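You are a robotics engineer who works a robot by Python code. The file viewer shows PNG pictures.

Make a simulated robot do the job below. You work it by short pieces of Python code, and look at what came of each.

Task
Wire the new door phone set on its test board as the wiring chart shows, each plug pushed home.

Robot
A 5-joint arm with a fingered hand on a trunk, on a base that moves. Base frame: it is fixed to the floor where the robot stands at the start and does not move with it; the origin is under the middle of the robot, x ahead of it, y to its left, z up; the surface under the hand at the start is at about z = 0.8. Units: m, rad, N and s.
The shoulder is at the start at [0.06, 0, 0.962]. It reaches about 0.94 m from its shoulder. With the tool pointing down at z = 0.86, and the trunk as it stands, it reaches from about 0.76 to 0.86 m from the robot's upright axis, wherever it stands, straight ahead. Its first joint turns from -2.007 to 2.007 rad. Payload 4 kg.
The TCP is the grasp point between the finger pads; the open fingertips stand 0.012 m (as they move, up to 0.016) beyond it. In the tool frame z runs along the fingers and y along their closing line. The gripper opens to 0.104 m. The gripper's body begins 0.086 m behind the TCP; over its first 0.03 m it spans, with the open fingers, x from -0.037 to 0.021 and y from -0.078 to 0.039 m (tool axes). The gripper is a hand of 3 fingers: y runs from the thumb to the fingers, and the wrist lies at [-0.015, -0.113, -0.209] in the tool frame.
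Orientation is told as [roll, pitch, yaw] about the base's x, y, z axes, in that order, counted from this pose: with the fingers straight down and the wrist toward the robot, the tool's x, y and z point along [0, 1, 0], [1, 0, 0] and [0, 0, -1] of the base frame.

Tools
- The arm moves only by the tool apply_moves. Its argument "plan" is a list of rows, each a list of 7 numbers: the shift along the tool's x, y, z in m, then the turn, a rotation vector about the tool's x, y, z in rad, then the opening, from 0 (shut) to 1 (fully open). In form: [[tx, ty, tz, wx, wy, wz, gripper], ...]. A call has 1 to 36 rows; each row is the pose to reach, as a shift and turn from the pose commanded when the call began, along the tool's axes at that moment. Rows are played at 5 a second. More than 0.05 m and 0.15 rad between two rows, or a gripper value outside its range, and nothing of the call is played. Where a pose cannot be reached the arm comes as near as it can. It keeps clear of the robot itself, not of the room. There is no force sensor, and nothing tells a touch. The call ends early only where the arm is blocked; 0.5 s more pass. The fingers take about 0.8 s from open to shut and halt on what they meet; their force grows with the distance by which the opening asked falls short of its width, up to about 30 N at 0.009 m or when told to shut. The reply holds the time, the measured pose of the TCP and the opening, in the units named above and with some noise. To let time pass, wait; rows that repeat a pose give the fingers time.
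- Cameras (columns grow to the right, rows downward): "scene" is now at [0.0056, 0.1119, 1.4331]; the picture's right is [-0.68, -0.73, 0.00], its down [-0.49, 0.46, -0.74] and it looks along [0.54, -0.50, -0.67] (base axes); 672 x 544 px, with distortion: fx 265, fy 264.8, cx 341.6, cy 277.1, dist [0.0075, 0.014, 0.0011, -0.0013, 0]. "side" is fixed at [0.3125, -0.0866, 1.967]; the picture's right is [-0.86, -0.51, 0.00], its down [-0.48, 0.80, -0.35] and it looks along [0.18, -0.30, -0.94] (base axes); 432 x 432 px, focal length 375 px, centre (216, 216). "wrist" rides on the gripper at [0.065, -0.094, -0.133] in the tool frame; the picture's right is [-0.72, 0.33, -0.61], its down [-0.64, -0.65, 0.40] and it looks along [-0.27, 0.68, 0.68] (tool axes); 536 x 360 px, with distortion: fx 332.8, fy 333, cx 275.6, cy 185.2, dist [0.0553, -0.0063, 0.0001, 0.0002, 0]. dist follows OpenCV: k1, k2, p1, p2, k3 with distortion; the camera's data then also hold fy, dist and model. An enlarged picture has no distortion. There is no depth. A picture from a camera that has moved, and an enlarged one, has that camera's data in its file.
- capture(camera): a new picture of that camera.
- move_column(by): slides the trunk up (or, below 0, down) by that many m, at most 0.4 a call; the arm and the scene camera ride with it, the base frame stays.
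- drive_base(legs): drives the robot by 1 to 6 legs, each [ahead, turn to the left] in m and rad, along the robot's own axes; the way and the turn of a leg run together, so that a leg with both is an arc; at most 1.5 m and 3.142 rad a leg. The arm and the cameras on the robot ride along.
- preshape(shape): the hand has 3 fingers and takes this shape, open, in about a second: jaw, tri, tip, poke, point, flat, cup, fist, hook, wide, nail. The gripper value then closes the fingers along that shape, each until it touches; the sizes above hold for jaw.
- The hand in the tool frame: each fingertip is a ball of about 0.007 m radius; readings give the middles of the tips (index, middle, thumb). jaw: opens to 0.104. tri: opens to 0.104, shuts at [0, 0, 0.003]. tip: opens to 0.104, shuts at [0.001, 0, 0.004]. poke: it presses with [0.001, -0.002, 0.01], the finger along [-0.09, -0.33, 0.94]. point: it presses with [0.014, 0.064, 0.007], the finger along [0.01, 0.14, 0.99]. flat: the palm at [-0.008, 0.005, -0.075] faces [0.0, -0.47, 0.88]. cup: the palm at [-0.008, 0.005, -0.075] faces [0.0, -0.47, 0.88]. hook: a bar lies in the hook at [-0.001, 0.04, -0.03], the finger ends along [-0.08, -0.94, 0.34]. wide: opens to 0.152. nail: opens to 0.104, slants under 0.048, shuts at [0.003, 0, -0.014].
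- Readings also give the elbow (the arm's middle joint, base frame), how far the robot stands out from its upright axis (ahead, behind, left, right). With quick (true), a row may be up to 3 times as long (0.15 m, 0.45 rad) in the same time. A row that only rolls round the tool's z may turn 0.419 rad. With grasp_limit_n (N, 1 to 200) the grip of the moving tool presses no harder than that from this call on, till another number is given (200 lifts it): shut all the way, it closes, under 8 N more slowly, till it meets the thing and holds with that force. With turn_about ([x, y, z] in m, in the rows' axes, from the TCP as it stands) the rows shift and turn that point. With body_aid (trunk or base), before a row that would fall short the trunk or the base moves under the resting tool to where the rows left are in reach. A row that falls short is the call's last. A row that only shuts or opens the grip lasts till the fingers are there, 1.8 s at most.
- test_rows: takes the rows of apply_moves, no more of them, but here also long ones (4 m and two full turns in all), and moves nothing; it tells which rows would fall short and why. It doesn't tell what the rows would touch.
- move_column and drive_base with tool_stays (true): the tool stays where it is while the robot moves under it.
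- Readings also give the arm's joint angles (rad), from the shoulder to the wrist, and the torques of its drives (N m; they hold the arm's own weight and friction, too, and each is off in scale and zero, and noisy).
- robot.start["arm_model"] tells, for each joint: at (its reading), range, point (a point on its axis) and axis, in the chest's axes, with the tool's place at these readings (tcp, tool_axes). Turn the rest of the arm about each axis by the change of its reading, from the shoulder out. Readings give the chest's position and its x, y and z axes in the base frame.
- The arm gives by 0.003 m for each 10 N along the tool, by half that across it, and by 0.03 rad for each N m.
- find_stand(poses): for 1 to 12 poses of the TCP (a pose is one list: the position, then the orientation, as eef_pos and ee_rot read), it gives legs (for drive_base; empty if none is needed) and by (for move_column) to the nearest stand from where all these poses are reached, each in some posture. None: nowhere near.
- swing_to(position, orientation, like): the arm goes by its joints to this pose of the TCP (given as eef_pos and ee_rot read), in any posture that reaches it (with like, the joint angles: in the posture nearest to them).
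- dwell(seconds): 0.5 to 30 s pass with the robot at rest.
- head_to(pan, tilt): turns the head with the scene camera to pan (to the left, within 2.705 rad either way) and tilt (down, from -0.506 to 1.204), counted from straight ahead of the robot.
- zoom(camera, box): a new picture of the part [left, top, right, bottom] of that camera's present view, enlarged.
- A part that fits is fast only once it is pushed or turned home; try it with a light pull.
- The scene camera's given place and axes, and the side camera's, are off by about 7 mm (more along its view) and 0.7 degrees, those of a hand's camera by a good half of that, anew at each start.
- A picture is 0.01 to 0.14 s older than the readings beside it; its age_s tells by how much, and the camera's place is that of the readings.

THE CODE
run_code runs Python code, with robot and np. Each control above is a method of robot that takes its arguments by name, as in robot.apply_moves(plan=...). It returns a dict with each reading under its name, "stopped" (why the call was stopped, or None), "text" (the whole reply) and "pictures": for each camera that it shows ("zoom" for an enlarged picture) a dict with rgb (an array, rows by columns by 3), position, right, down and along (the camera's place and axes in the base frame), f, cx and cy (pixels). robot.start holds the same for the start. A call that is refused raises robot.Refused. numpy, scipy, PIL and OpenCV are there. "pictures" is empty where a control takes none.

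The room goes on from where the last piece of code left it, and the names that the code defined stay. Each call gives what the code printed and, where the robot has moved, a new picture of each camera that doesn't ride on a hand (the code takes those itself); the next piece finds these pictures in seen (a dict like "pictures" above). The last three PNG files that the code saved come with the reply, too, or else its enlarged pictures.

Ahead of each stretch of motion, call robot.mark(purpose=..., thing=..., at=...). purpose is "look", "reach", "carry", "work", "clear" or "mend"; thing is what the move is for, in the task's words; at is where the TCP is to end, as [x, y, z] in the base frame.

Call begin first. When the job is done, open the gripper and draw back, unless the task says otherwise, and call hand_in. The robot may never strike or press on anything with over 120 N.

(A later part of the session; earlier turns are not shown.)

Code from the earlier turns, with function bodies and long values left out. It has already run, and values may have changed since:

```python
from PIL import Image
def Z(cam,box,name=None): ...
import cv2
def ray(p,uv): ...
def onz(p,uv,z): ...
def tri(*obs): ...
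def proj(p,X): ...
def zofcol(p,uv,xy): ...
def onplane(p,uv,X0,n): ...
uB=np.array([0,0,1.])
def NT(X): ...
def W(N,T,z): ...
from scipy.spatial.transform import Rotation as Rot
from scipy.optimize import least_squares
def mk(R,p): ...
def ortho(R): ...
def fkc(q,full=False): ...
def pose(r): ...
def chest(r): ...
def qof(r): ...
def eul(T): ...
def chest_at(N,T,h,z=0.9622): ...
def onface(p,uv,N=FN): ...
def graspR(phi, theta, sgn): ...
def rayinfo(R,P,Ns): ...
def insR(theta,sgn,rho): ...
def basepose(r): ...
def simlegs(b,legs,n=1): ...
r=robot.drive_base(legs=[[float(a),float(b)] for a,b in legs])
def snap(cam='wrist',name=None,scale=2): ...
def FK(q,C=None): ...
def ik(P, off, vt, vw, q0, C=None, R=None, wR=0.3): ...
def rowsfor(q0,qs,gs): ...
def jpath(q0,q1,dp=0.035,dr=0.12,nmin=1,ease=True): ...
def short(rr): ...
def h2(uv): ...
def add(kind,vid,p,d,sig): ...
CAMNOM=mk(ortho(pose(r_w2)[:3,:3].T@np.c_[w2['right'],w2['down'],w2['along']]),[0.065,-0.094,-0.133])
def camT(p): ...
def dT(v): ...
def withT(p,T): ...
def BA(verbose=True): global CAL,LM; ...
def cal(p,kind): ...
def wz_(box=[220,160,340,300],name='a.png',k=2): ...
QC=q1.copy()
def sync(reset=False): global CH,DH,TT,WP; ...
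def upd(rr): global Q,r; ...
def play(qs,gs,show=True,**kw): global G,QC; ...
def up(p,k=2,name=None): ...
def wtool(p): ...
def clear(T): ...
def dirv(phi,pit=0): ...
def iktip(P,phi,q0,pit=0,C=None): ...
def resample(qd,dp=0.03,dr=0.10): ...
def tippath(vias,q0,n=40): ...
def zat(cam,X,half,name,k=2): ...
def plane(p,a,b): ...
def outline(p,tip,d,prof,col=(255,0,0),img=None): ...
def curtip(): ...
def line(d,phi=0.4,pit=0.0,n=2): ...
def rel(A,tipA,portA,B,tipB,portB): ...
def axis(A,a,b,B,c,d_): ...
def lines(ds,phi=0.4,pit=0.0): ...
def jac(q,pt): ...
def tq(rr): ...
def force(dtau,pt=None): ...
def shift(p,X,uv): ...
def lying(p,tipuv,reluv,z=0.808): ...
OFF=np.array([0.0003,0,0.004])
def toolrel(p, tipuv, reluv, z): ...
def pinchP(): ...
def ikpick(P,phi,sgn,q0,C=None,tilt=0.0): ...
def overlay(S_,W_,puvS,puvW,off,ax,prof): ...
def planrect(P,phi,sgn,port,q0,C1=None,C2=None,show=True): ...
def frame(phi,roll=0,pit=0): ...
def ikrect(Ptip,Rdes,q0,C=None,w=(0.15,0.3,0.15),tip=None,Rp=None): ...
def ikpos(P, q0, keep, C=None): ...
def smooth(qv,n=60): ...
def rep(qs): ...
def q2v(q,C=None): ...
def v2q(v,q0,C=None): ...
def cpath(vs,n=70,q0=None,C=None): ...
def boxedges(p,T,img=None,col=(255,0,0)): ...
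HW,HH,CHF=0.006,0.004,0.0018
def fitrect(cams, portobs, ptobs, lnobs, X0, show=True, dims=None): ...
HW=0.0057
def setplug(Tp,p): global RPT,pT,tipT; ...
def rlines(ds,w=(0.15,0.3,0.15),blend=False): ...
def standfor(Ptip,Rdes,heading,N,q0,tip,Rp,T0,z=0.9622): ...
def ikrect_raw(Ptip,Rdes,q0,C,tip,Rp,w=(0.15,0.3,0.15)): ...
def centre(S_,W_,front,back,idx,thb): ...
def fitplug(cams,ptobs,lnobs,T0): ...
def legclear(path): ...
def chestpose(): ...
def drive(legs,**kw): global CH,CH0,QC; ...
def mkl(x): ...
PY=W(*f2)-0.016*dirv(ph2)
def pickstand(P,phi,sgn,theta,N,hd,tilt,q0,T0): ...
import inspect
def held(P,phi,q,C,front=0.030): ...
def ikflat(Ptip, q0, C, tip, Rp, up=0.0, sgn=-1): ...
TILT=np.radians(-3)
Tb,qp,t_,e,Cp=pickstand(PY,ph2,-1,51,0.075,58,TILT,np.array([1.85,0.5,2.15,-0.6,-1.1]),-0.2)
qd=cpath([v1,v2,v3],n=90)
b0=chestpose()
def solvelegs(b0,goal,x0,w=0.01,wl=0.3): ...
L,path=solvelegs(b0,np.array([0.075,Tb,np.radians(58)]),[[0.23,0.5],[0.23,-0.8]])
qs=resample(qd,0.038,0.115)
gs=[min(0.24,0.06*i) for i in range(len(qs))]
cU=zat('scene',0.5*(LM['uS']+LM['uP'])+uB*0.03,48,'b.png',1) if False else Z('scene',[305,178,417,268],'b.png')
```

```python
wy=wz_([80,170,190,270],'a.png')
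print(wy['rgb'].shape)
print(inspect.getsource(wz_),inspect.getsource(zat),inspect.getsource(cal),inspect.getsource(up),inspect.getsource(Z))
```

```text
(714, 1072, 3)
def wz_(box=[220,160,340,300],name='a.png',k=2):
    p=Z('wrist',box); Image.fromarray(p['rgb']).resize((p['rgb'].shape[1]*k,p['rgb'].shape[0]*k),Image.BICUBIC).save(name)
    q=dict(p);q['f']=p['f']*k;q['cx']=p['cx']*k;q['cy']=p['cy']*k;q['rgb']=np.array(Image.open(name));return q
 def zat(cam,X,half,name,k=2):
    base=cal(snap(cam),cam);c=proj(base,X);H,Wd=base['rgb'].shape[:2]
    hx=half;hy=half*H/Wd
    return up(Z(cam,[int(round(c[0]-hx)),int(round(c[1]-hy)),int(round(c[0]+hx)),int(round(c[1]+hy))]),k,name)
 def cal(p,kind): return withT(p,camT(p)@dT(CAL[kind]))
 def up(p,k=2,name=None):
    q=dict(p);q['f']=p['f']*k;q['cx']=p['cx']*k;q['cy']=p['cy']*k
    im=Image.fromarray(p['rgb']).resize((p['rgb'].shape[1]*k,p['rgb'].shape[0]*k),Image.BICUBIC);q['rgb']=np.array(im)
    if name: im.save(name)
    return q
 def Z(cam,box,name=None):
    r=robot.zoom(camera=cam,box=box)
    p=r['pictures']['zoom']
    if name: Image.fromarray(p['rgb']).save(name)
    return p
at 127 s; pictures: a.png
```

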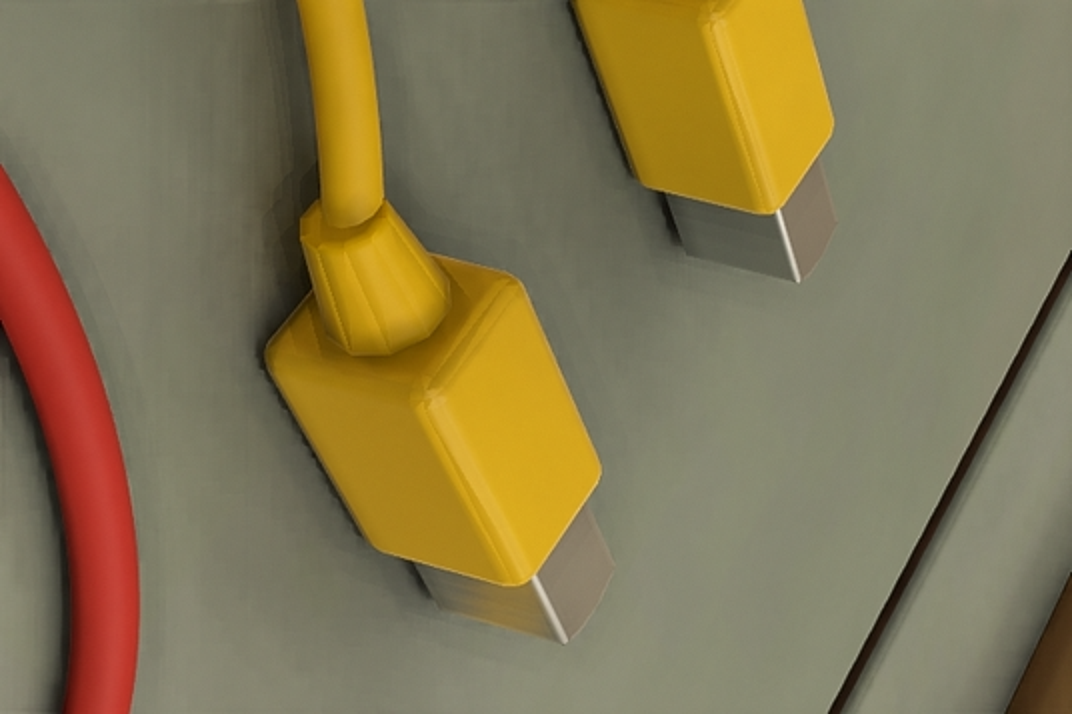

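```python
DIM=dict(L=0.025,hy=0.00775,hz=0.00575,r=0.0012,ml=0.0132,r0=0.0042,r1=0.0027,rl=0.0103)
def sdbox(X,c,h,r):
    d=np.abs(X-c)-(np.array(h)-r);return np.linalg.norm(np.maximum(d,0),axis=-1)+np.minimum(d.max(-1),0)-r
def sdpart(X,part,D):
    if part=='body': return sdbox(X,[-D['ml']-D['L']/2,0,0],[D['L']/2,D['hy'],D['hz']],D['r'])
    if part=='metal': return sdbox(X,[-(D['ml']+CHF+0.003)/2,0,0],[(D['ml']-CHF+0.003)/2,HW,HH],0.0001)
    if part=='rel':
        x0=-D['ml']-D['L'];a=np.clip((x0-X[...,0])/D['rl'],0,1);rad=D['r0']+(D['r1']-D['r0'])*a
        d=np.stack([np.hypot(X[...,1],X[...,2])-rad,np.abs(X[...,0]-(x0-D['rl']/2+0.001))-D['rl']/2-0.001],-1)
        return np.linalg.norm(np.maximum(d,0),axis=-1)+np.minimum(d.max(-1),0)
    if part=='all': return np.minimum(sdpart(X,'body',D),sdpart(X,'rel',D))
    if part=='whole': return np.minimum(sdpart(X,'all',D),sdpart(X,'metal',D))
SS=np.linspace(-0.04,0.04,321)
def raysd(p,uvs,T,part,D=None):
    D=D or DIM;uvs=np.atleast_2d(np.array(uvs,float));C=np.linalg.inv(T)@camT(p)
    d=np.c_[(uvs[:,0]-p['cx'])/p['f'],(uvs[:,1]-p['cy'])/p['f'],np.ones(len(uvs))]@C[:3,:3].T;d/=np.linalg.norm(d,axis=1)[:,None];o=C[:3,3]
    t0=d@(np.array([-0.024,0,0])-o);X=o+(t0[:,None]+SS)[...,None]*d[:,None];s=sdpart(X,part,D)
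    t1=t0+SS[s.argmin(1)];X=o+(t1[:,None]+np.linspace(-3e-4,3e-4,25))[...,None]*d[:,None]
    return sdpart(X,part,D).min(1)
def drawplug(p,T,img=None,col=(255,0,0),D=None):
    D=D or DIM;img=p['rgb'].copy() if img is None else img
    def ln(a,b):
        A,B=[proj(p,(T@np.r_[x,1])[:3]) for x in (a,b)]
        cv2.line(img,tuple(np.round((A-0.5)*16).astype(int)),tuple(np.round((B-0.5)*16).astype(int)),col,1,cv2.LINE_AA,4)
    k=D['r']*0.29
    for x0,x1,hy,hz in [(-D['ml'],-CHF,HW,HH),(-D['ml']-D['L']+k,-D['ml']-k,D['hy']-k,D['hz']-k)]:
        c=[(hy,hz),(-hy,hz),(-hy,-hz),(hy,-hz)]
        for i in range(4):
            a,b=c[i],c[(i+1)%4];ln((x0,*a),(x0,*b));ln((x1,*a),(x1,*b));ln((x0,*a),(x1,*a))
    for x,rr in ((-D['ml']-D['L'],D['r0']),(-D['ml']-D['L']-D['rl'],D['r1'])):
        for a in np.arange(16)*np.pi/8: ln((x,rr*np.cos(a),rr*np.sin(a)),(x,rr*np.cos(a+np.pi/8),rr*np.sin(a+np.pi/8)))
    return img
def colmask(p,col='y'):
    a=p['rgb'].astype(float);R_,G_,B_=a[...,0],a[...,1],a[...,2]
    return {'y':((R_+G_)/2-B_)/((R_+G_)/2+B_+10),'b':(B_-R_)/(B_+R_+10),'r':(R_-G_)/(R_+G_+10),'g':(G_-R_)/(G_+R_+10)}[col]
def contour(p,col,thr,seed,step=8):
    m=(cv2.GaussianBlur(colmask(p,col),(0,0),1)>thr).astype(np.uint8);cs,_=cv2.findContours(m,cv2.RETR_EXTERNAL,cv2.CHAIN_APPROX_NONE)
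    c=max(cs,key=lambda c:cv2.pointPolygonTest(c,tuple(map(float,seed)),True));return c[::step,0]+0.5
def edgeT(N,T,phi,z=0.8015+0.00775,pit=0): return mk(frame(phi,90,pit),W(N,T,z))
pc=cal(wy,'wrist');print(colmask(wy)[450,500],colmask(wy)[450,380],colmask(wy)[450,700],colmask(wy)[600,500])
cc=contour(wy,'y',0.42,(500,450));cc=cc[(cc[:,1]>205)&~((cc[:,0]>420)&(cc[:,0]<530)&(cc[:,1]>570))]
mt=[(598,530),(608,552),(600,600),(578,628),(500,625),(470,618)]
def f(x,ret=False):
    D=dict(DIM);D.update(L=x[3],hy=x[4],hz=x[5],r=x[6],r0=x[7],r1=x[8],rl=x[9]);T=edgeT(x[0],x[1],x[2]*1000,0.8015+x[4])
    if ret: return T,D
    return np.r_[raysd(pc,cc,T,'all',D),raysd(pc,mt,T,'metal',D)]*1e4
s=least_squares(f,[0.474,-0.657,-0.094,0.025,0.00775,0.00575,0.0012,0.0042,0.0027,0.0103],x_scale=0.001,diff_step=None,loss='soft_l1');print(s.x.round(5),np.sqrt(np.mean(s.fun**2)),s.fun[-6:])
Ty,Dy=f(s.x,True);img=drawplug(pc,Ty,D=Dy)
for u in cc: cv2.circle(img,tuple(u.astype(int)),1,(0,0,255),-1)
Image.fromarray(img).save('a.png')
```

```text
0.7030567685589519 0.6648648648648648 0.08349514563106795 0.3248081841432225
[ 0.4722 -0.6652 -0.0894  0.0263  0.0036  0.0083 -0.0039  0.0091  0.0006  0.0193] 6.103657466164632 [ -5.9274  -6.8843 -13.1701 -15.8324  -4.7223  -0.4046]
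at 127 s; pictures: a.png
```

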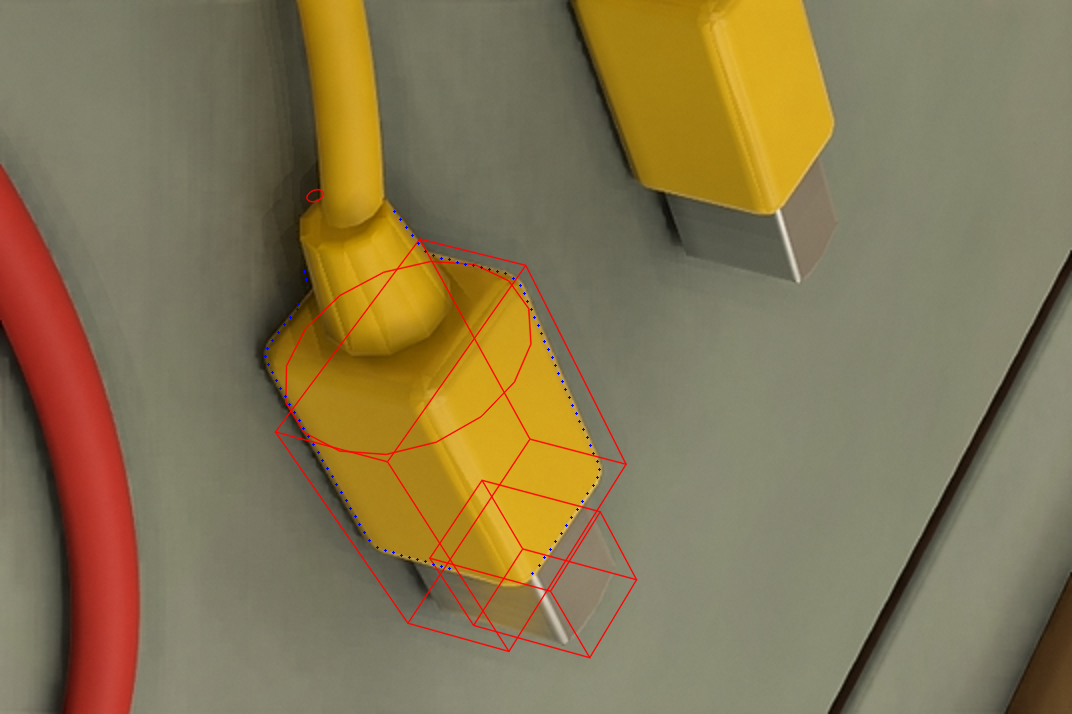

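```python
x0=np.array([0.474,-0.657,-0.094,0.025,0.00775,0.00575,0.0012,0.0042,0.0027,0.0103])
cc=cc[~((cc[:,0]<320)&(cc[:,1]<300))]
s=least_squares(lambda x:f(np.r_[x,x0[3:]]),x0[:3],x_scale=0.001);print(s.x,np.sqrt(np.mean(s.fun**2)))
x1=np.r_[s.x,x0[3:]]
s=least_squares(lambda x:np.r_[f(x),(x[3:]-x0[3:])/0.0002],x1,x_scale=0.001);print(s.x.round(5),np.sqrt(np.mean(s.fun**2)),f(s.x)[-6:])
Ty,Dy=f(s.x,True);img=drawplug(pc,Ty,D=Dy)
Image.fromarray(img).save('a.png')
```

```text
[ 0.4671 -0.6532 -0.0931] 3.0482431478129697
[ 0.4679 -0.6545 -0.0923  0.0255  0.0072  0.0062  0.0015  0.0044  0.0029  0.0103] 0.7491657957279848 [-0.57   -0.555   3.9455  1.247  -1.8691 -1.1214]
at 127 s; pictures: a.png
```

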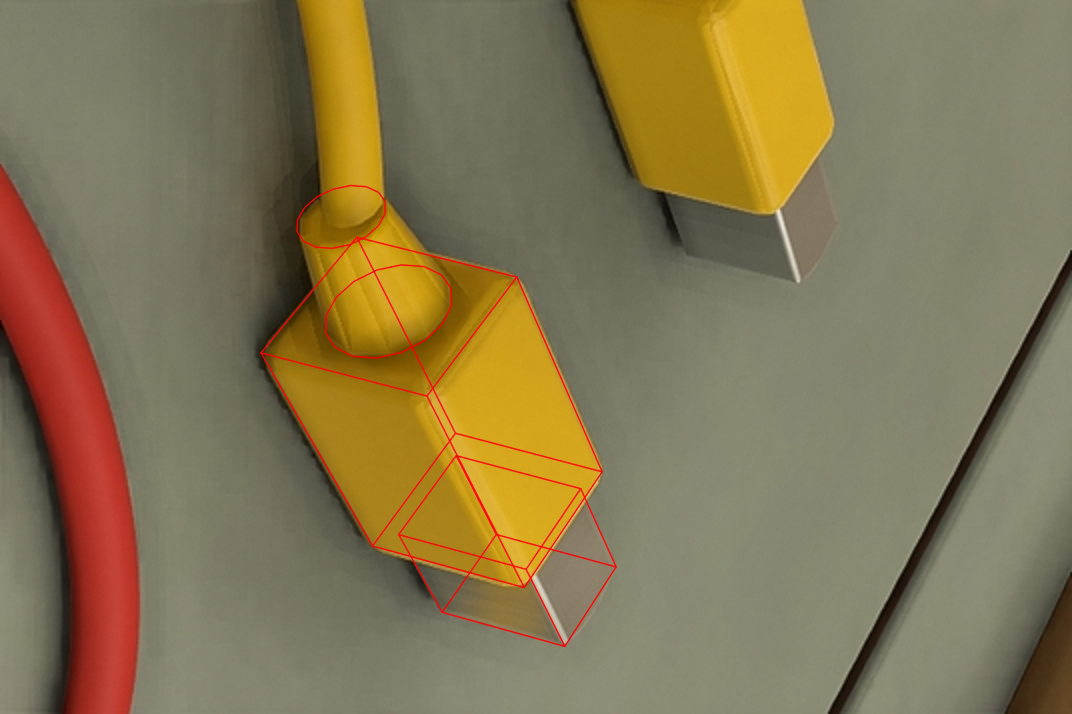

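```python
def tipsdraw(p,kind,name,Tc=None):
    Tc=camT(WP)@np.linalg.inv(CAMNOM) if Tc is None else Tc;pc_=cal(p,kind);img=p['rgb'].copy()
    for i,rad in ((0,0.0076),(2,0.0088)):
        X=(Tc@np.r_[r['fingertips'][i],1])[:3];uv=proj(pc_,X);d=(X-pc_['position'])@np.array(pc_['along'])
        cv2.circle(img,tuple(np.round(uv).astype(int)),int(rad/d*p['f']),(255,0,0),1,cv2.LINE_AA);cv2.circle(img,tuple(np.round(uv).astype(int)),2,(255,0,0),-1)
    Image.fromarray(img).save(name)
wt=wz_([215,195,335,325],'a.png');tipsdraw(wt,'wrist','a.png')
X=pinchP();st=zat('side',X,36,'b.png');tipsdraw(st,'side','b.png')
ct=zat('scene',X-uB*0.03,56,'c.png');tipsdraw(ct,'scene','c.png')
```

```text
at 127 s; pictures: a.png, b.png, c.png
```

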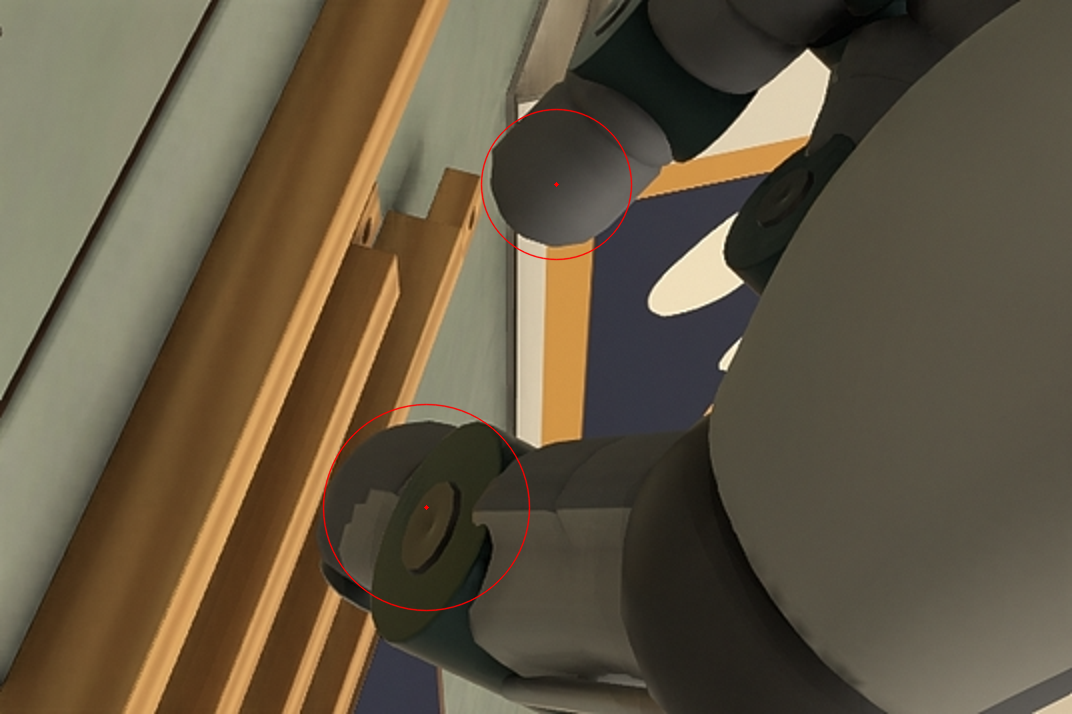

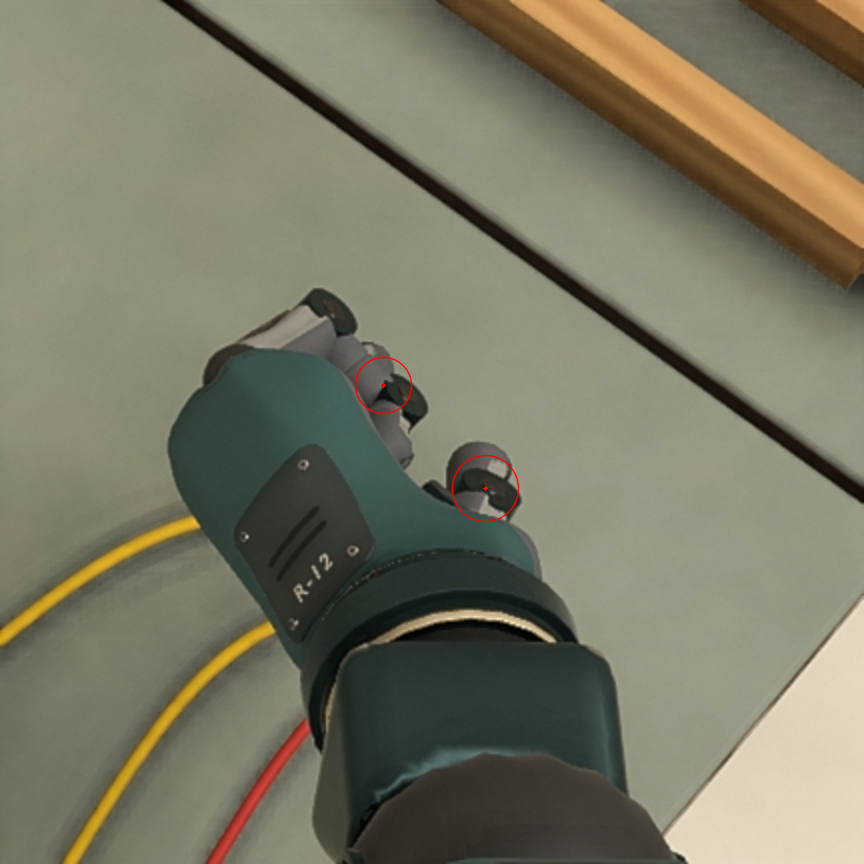

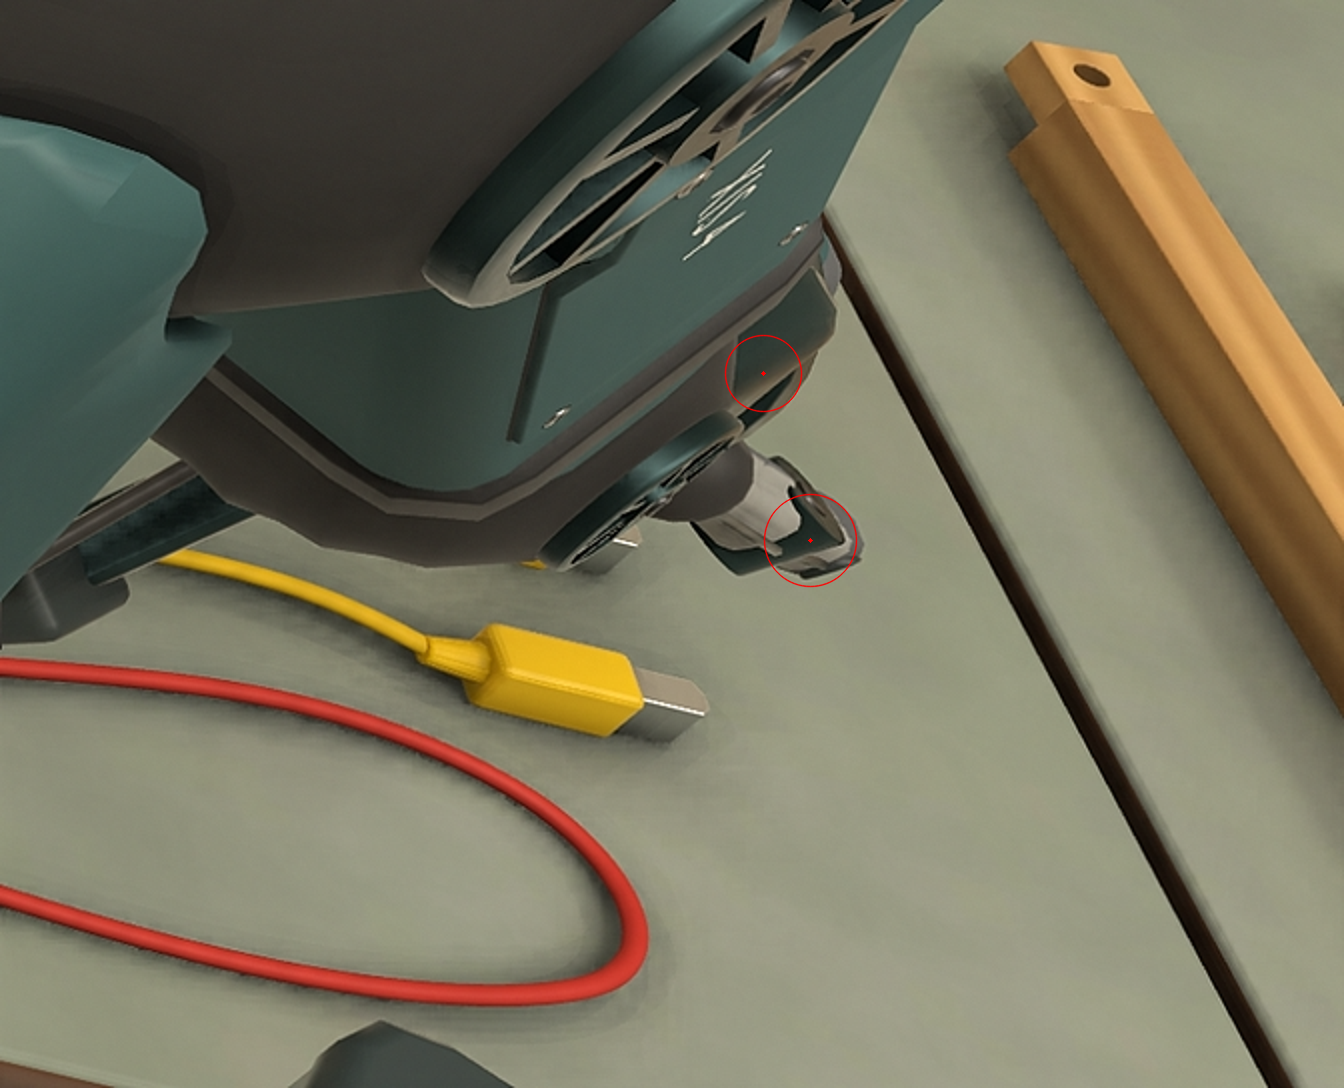

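```python
DIM.update(L=0.0255,hy=0.0073,hz=0.0061,r=0.0015,r0=0.0044,r1=0.0029)
phy=-93.0;Py=W(0.4700,-0.6555,0.8095)-dirv(phy)*0.0302
q,th,e=ikpick(Py+uB*0.026,phy,-1,QC,None,TILT);print(q,th,e,clear(FK(q)))
qs=jpath(QC,q,0.02,0.1,nmin=4);play(qs,0.22);print(sync())
Tg=edgeT(0.4679,-0.6545,-92.3,0.8087);uv=proj(cal(WP,'wrist'),(Tg@[-0.025,0,0,1])[:3]);print(uv)
wy2=wz_([int(uv[0]-65),int(uv[1]-50),int(uv[0]+85),int(uv[1]+50)],'a.png')
Image.fromarray(drawplug(cal(wy2,'wrist'),Tg)).save('b.png')
```

```text
[ 1.8613  0.425   2.1943 -0.5976 -1.1178] 54.15359262133346 5.6621374255882984e-14 (np.float64(0.0241), 1, np.float64(0.3345), 4)
t 128.6 stopped None NT [ 0.4726 -0.6227  0.8379] w 0.0213 tips [[0.0001, 0.0175, 0.0035], [-0.0074, -0.004, -0.0465], [-0.0006, -0.0193, 0.0027]] q [ 1.861  0.428  2.194 -0.599 -1.114] tq [ -0.4  -11.94  -4.15  -0.84  -0.21] chest z 0.9621 
 q err [-0.0003  0.003  -0.0003 -0.0014  0.0038]
([[-0.0002, -0.0011, -0.0015], [0.0007, -0.0005, -0.0006]], array([ 0.0016, -0.004 , -0.0046]))
[217.7931 247.9895]
at 129 s; pictures: scene, side, a.png, b.png
```

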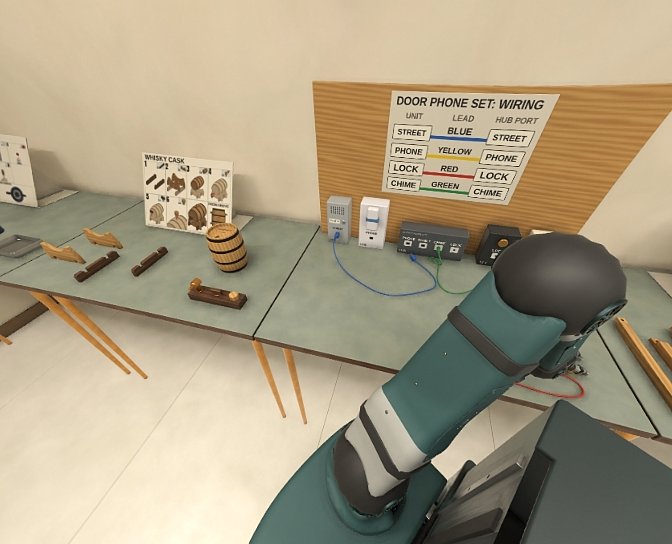

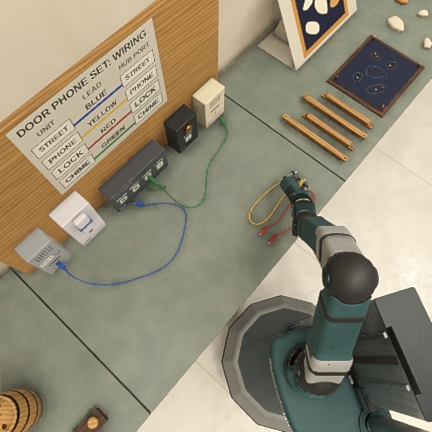

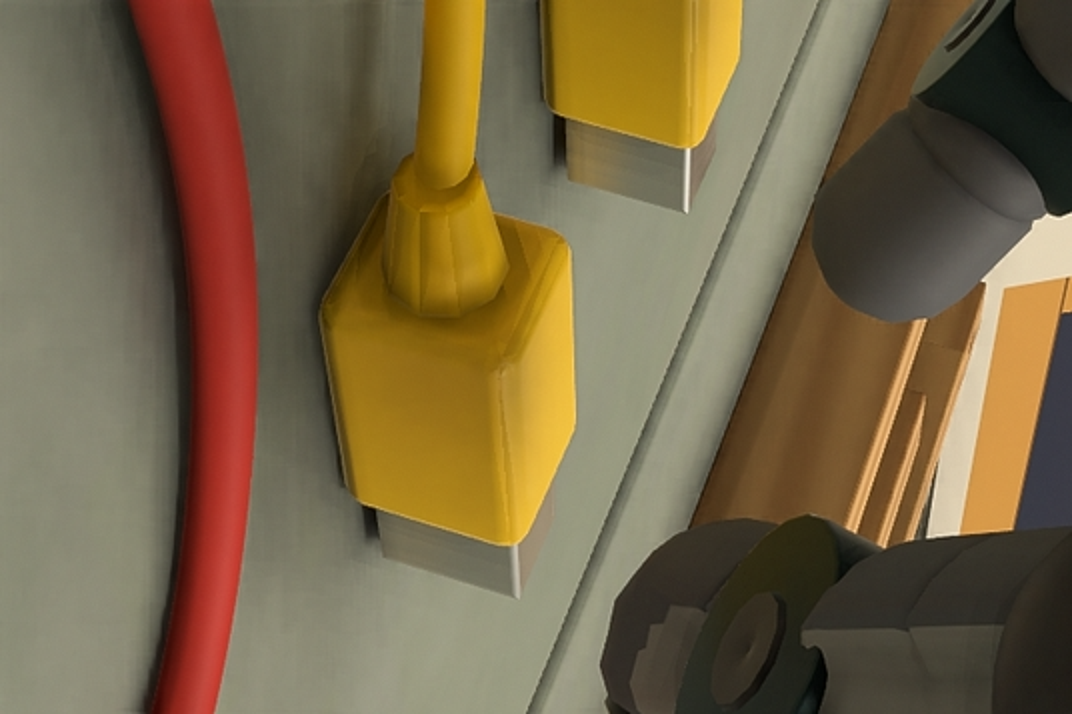

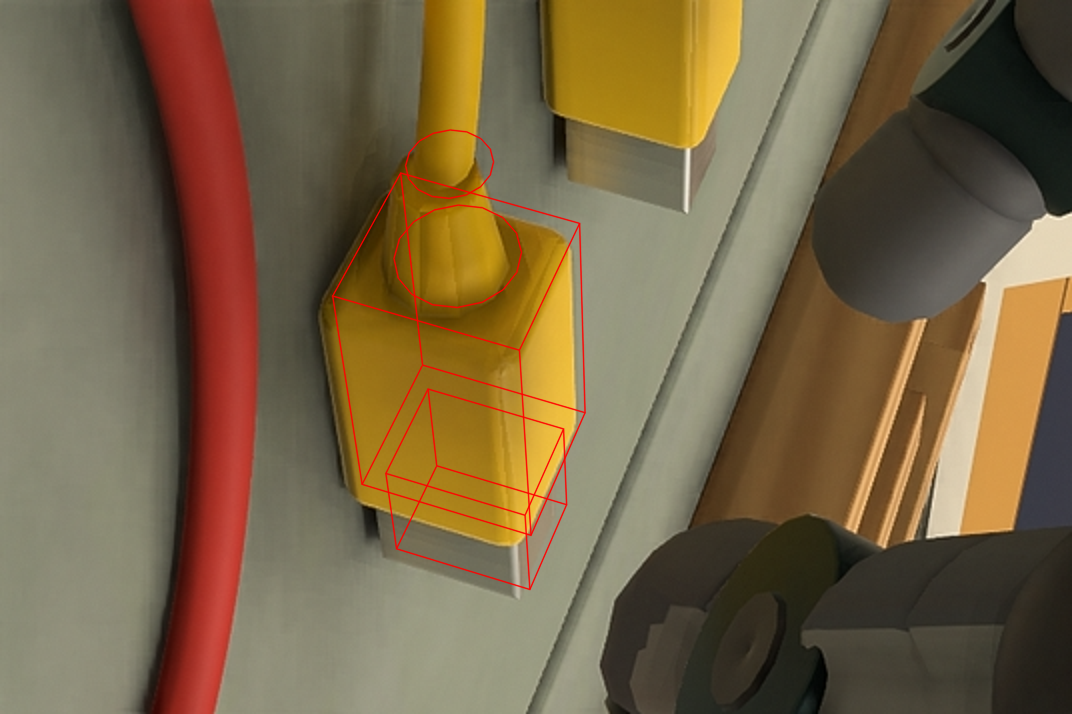

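```python
def avgT(Ts):
    return mk(Rot.from_matrix([T[:3,:3] for T in Ts]).mean().as_matrix(),np.mean([T[:3,3] for T in Ts],0))
def camavg(cam='wrist',n=8):
    Ts=[camT(snap(cam)) for _ in range(n)];A=avgT(Ts)
    print(cam,'pose sd mm',(1000*np.std([T[:3,3] for T in Ts],0)).round(2),'mrad',(1000*np.std([Rot.from_matrix(T[:3,:3]@A[:3,:3].T).as_rotvec() for T in Ts],0)).round(1));return A
def fixz(p,base_nom,A):
    return withT(p,A@np.linalg.inv(base_nom)@camT(p))
A2=camavg(); print(np.linalg.inv(A2)@camT(wy2)); print(np.linalg.inv(camT(wy))@camT(wt))
```

```text
wrist pose sd mm [0. 0. 0.] mrad [0. 0. 0.]
[[ 1.  0. -0. -0.]
 [-0.  1. -0. -0.]
 [ 0.  0.  1.  0.]
 [ 0.  0.  0.  1.]]
[[ 1. -0. -0. -0.]
 [-0.  1. -0.  0.]
 [ 0. -0.  1.  0.]
 [ 0.  0.  0.  1.]]
at 129 s; pictures: none, as the robot has not moved
```

```python
def modelcam(p,q=None,mix=0.5):
    # wrist picture p with its pose drawn toward the arm model's
    q=QC if q is None else q
    Tm=FK(q)@CAMNOM;Tr=camT(WP);A=avgT([Tm,Tr]) if mix==0.5 else Tm
    return cal(withT(p,A@np.linalg.inv(Tr)@camT(p)),'wrist')
c2=contour(wy2,'y',0.42,(450,420));c2=c2[(c2[:,1]>175)&~((c2[:,0]>365)&(c2[:,0]<520)&(c2[:,1]>500))]
c2=np.r_[c2,[(400,516),(450,531),(490,541)]]
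m2=[(420,569),(480,586),(379,530),(535,560),(553,505)]
pc2=cal(wy2,'wrist')
x0=np.array([0.468,-0.6545,-0.093,0.8090,0.0255,0.0075,0.006,0.0015,0.0044,0.0029,0,0,0])
def f(x,ret=False):
    D=dict(DIM);D.update(L=x[4],hy=x[5],hz=x[6],r=x[7],r0=x[8],r1=x[9]);T=edgeT(x[0],x[1],x[2]*1000,x[3]);T1=T.copy();T1[:3,3]+=x[10:13]
    if ret: return T,D
    return np.r_[np.r_[raysd(pc,cc,T1,'all',D),raysd(pc,mt[:2]+mt[3:],T1,'metal',D),raysd(pc2,c2,T,'all',D),raysd(pc2,m2,T,'metal',D)]*1e4/1.5,(x[4:10]-x0[4:10])/0.0004,x[10:13]/0.001,(x[3]-x[5]-0.8015)/0.001]
s=least_squares(f,x0,x_scale=0.001);print(s.x.round(5),np.sqrt(np.mean(s.fun**2)))
Ty,Dy=f(s.x,True);Image.fromarray(drawplug(pc2,Ty,D=Dy)).save('a.png')
Tc=camT(WP)@np.linalg.inv(CAMNOM);print('cam-based pinch',NT((Tc@np.r_[OFF,1])[:3]),'model',NT(pinchP()))
```

```text
[ 0.4674 -0.6559 -0.0923  0.8078  0.0257  0.0072  0.0063  0.0017  0.0044  0.0029  0.0009  0.0007  0.0005] 0.41719240017718584
cam-based pinch [ 0.4718 -0.6265  0.8343] model [ 0.4719 -0.6257  0.8352]
at 129 s; pictures: a.png
```

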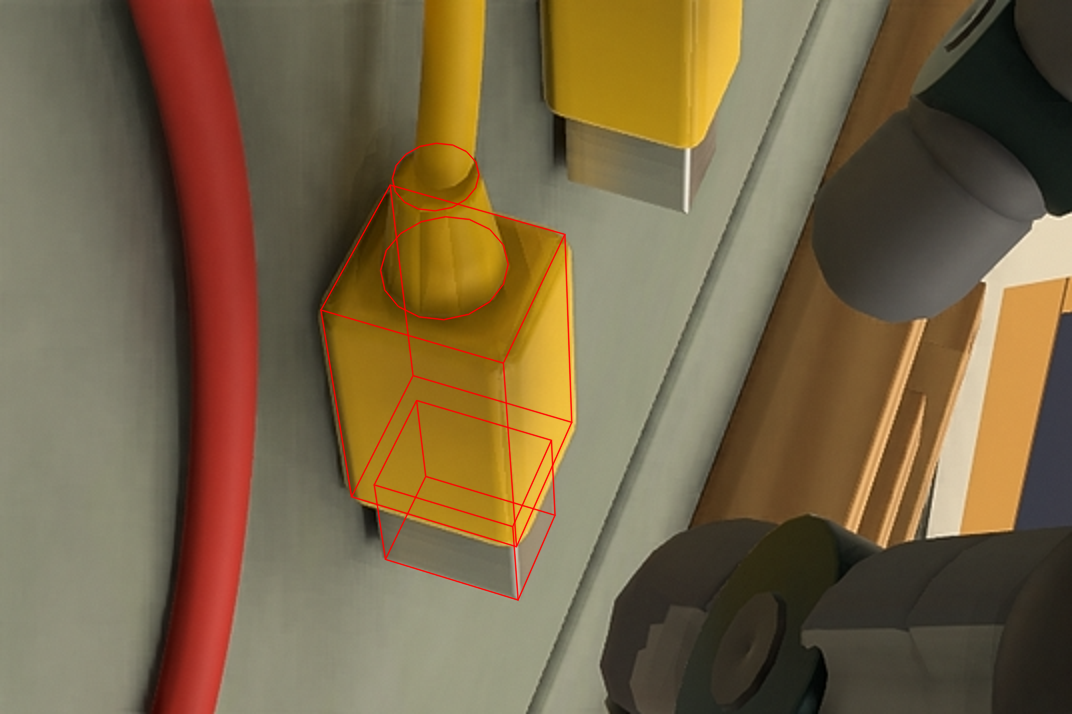

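```python
DIM.update(L=0.0257,hy=0.0072,hz=0.0063,r=0.0017)
TILT=np.radians(-4);phy=-92.4
Py=W(0.4675,-0.6551,0.8092)-dirv(phy)*0.0302
qs=[];q=QC
for h in (0.019,0.012,0.006,0.002,0.0):
    q,th,e=ikpick(Py+uB*h,phy,-1,q,None,TILT);qs.append(q)
print(q,th,clear(FK(q)))
t0=tq(r);play(qs,0.22);print(sync(),force(tq(r)-t0))
wy3=wz_([205,190,325,310],'a.png');sy3=zat('side',Py,36,'b.png');cy3=zat('scene',Py,56,'c.png')
```

```text
[ 1.8632  0.5073  2.2201 -0.7527 -1.1407] 56.96078970808544 (np.float64(-0.0024), 1, np.float64(0.3397), 4)
t 129.9 stopped None NT [ 0.4696 -0.6202  0.8124] w 0.0214 tips [[0.0001, 0.0175, 0.0035], [-0.0074, -0.004, -0.0465], [-0.0006, -0.0193, 0.0027]] q [ 1.862  0.508  2.22  -0.75  -1.141] tq [ -0.03 -12.28  -3.71  -0.92  -0.21] chest z 0.9621 
 q err [-0.0012  0.0007 -0.0001  0.0027 -0.0003]
([[0.0003, 0.0016, -0.0012], [0.0012, 0.001, 0.0]], array([ 0.0031, -0.0002, -0.0001])) [ 1.7967 -1.2736 -1.3641]
at 130 s; pictures: scene, side, a.png, b.png, c.png
```

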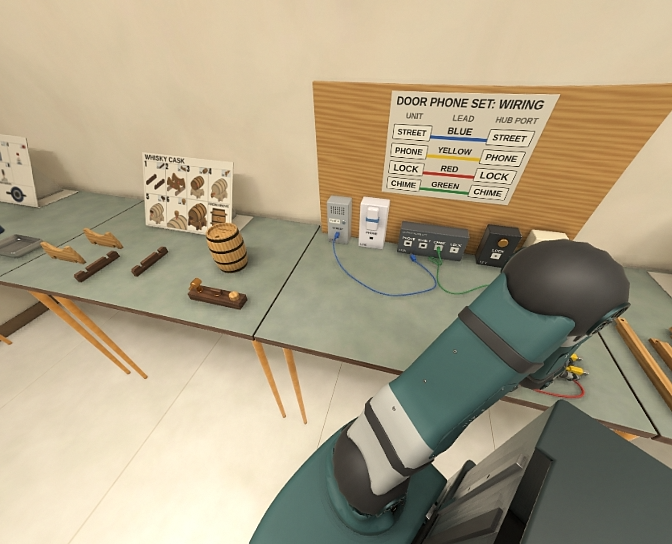

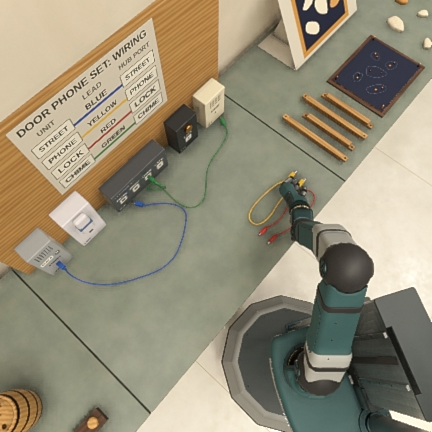

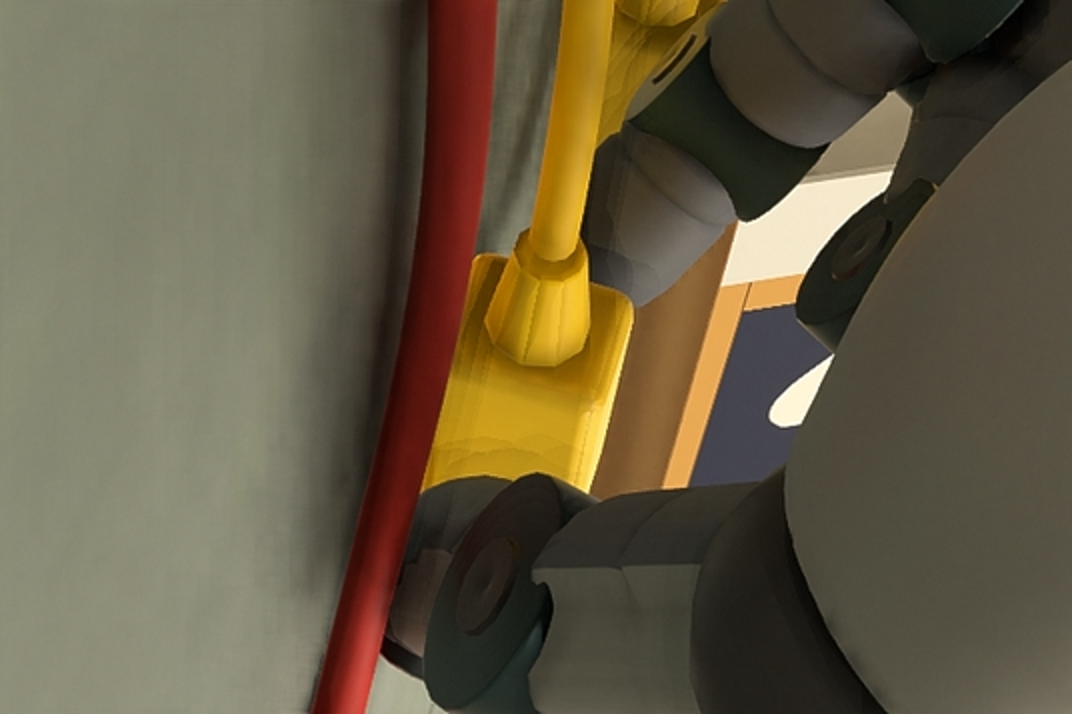

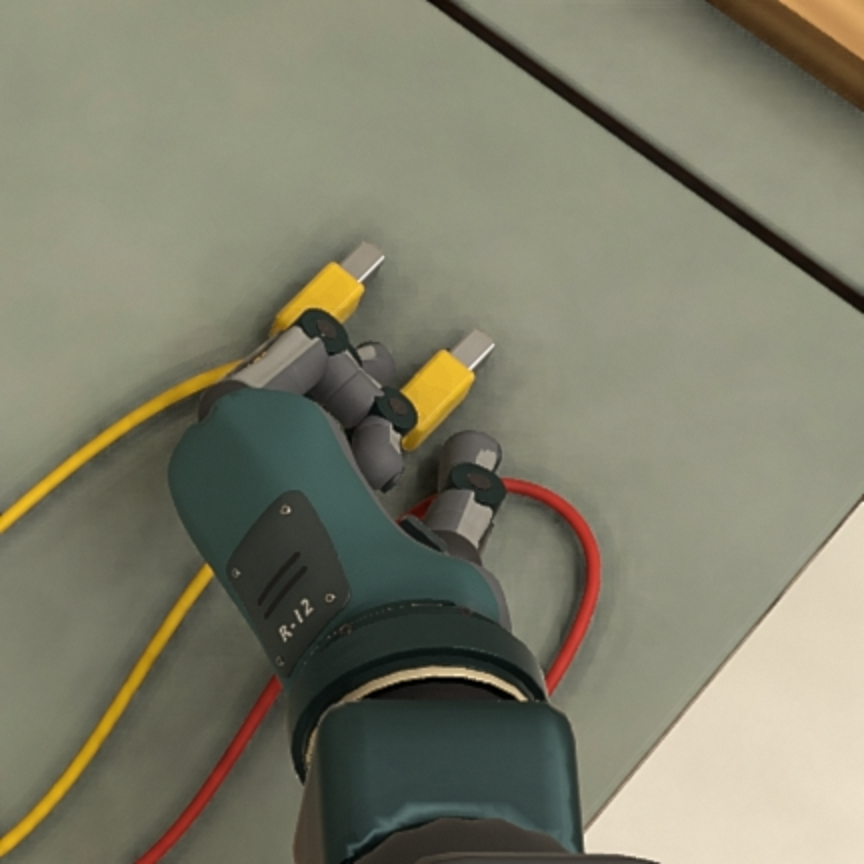

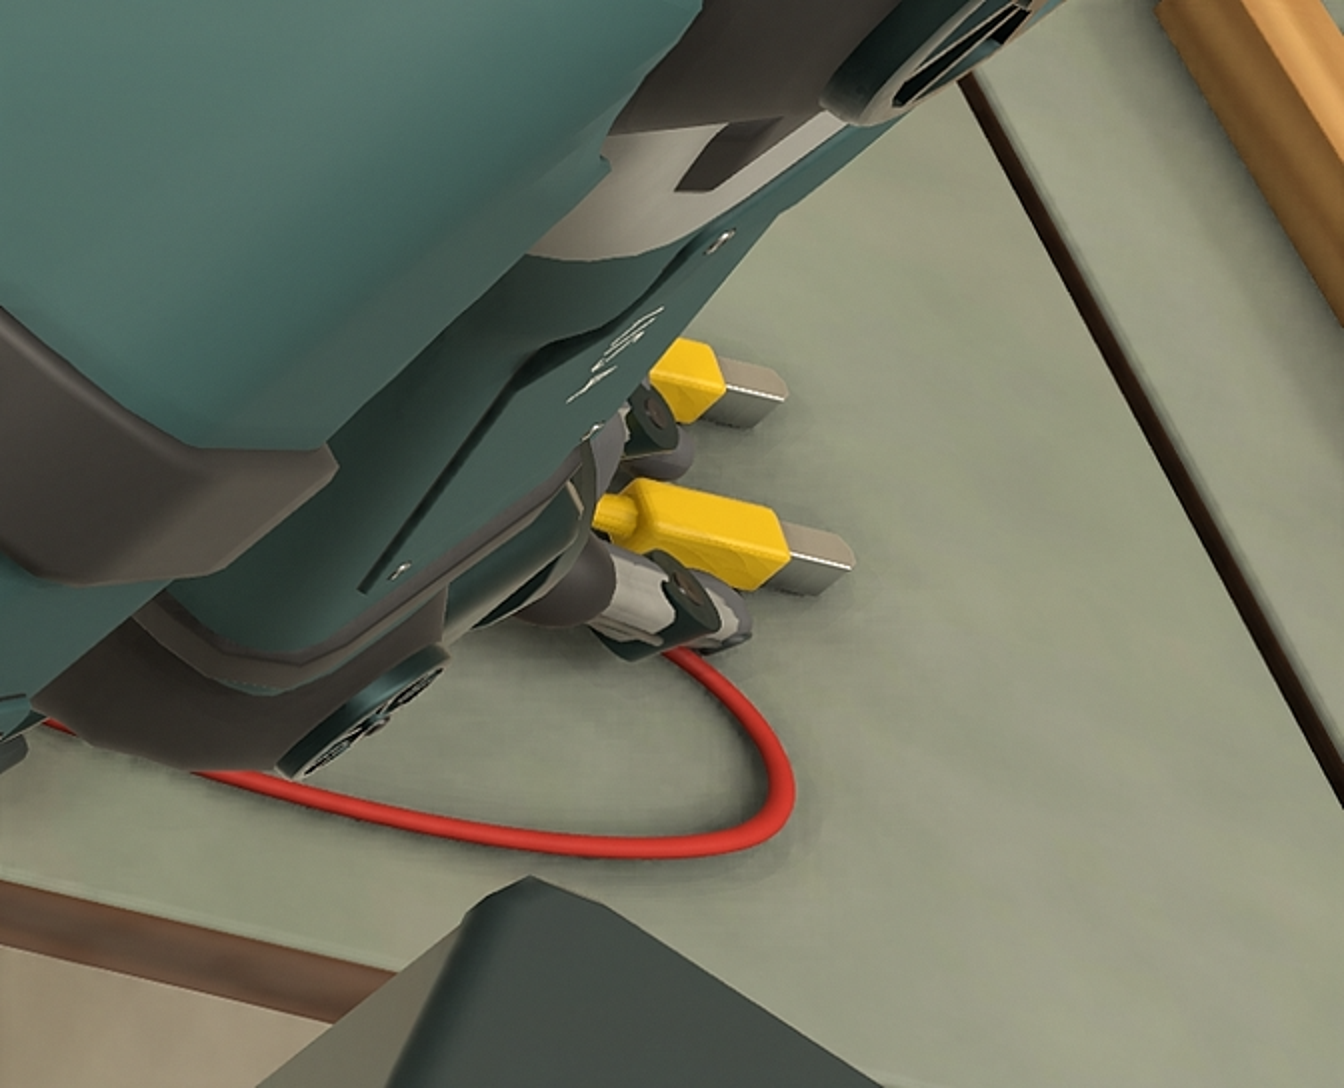

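```python
pc3=cal(wy3,'wrist');Tc=camT(WP)@np.linalg.inv(CAMNOM)
b3=[(480,254),(495,254),(600,285),(620,290),(634,312),(622,365),(606,430),(593,485),(473,262)]
r3=[(486,320),(500,282),(513,250)]
x0=np.array([0.4675,-0.6551,-0.0924,0.8087])
def f(x): 
    T=edgeT(x[0],x[1],x[2]*1000,x[3]);return np.r_[np.r_[raysd(pc3,b3,T,'body'),raysd(pc3,r3,T,'rel')]*1e4/1.5,(x-x0)/[0.002,0.002,0.0005,0.002]]
s=least_squares(f,x0,x_scale=0.001);print(s.x,s.fun.round(1));Ty=edgeT(s.x[0],s.x[1],s.x[2]*1000,s.x[3])
for i in (0,2): print('tip in plug frame mm (x along, y up, z across)',(1000*(np.linalg.inv(Ty)@Tc@np.r_[r['fingertips'][i],1])[:3]).round(1))
print(NT(Ty[:3,1]))
Image.fromarray(drawplug(pc3,Ty)).save('a.png')
```

```text
[ 0.4669 -0.6524 -0.0923  0.8078] [ 1.  -0.5 -0.4  0.2 -0.1  0.1 -0.3  1.2  0.7  0.1 -0.3 -0.1 -0.3  1.4  0.1 -0.5]
tip in plug frame mm (x along, y up, z across) [-29.8   2.5 -18. ]
tip in plug frame mm (x along, y up, z across) [-30.1   1.   18.7]
[ 0. -0.  1.]
at 130 s; pictures: a.png
```

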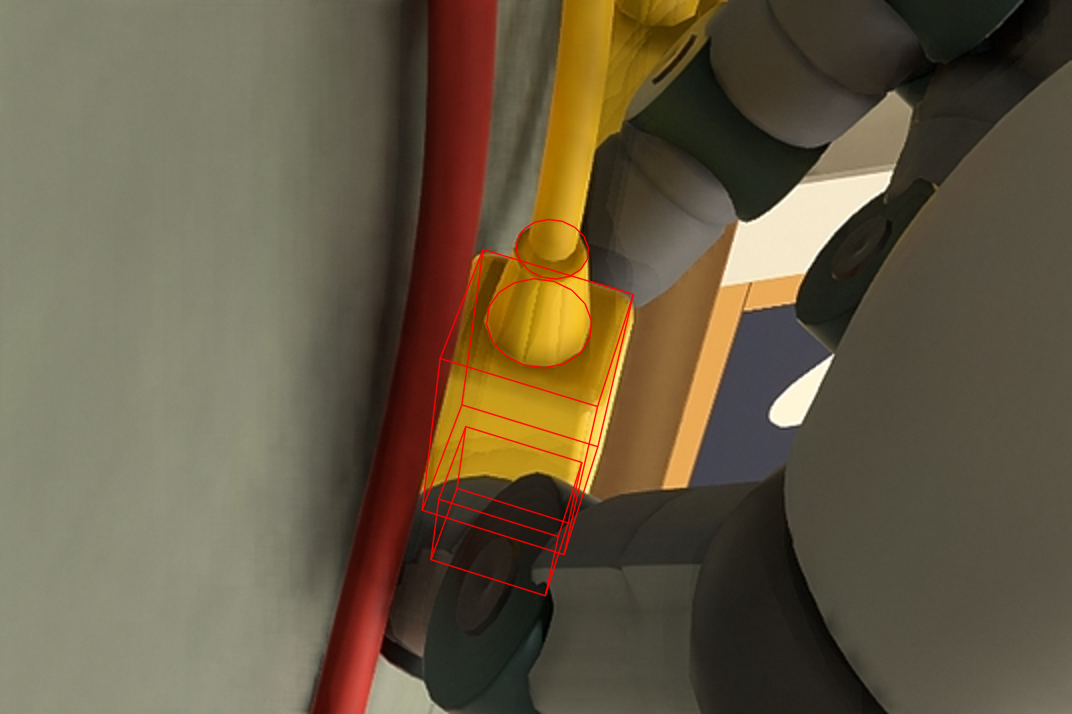

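```python
play([QC]*4,0.0,grasp_limit_n=10);print(sync())
wy4=wz_([205,190,325,310],'a.png');sy4=zat('side',Py,36,'b.png');cy4=zat('scene',Py,56,'c.png')
```

```text
t 131.8 stopped None NT [ 0.4696 -0.6205  0.8122] w 0.0079 tips [[0.0012, 0.0092, 0.0033], [-0.0089, -0.0027, -0.0564], [0.0001, -0.0128, 0.0036]] q [ 1.862  0.508  2.218 -0.75  -1.14 ] tq [ -0.08 -12.95  -3.71  -0.95  -0.23] chest z 0.9621 
 q err [-0.0012  0.0007 -0.0021  0.0027  0.0007]
([[0.0002, 0.0013, -0.0014], [0.0011, 0.0007, -0.0002]], array([ 0.0034, -0.0003, -0.0003]))
at 132 s; pictures: scene, side, a.png, b.png, c.png
```

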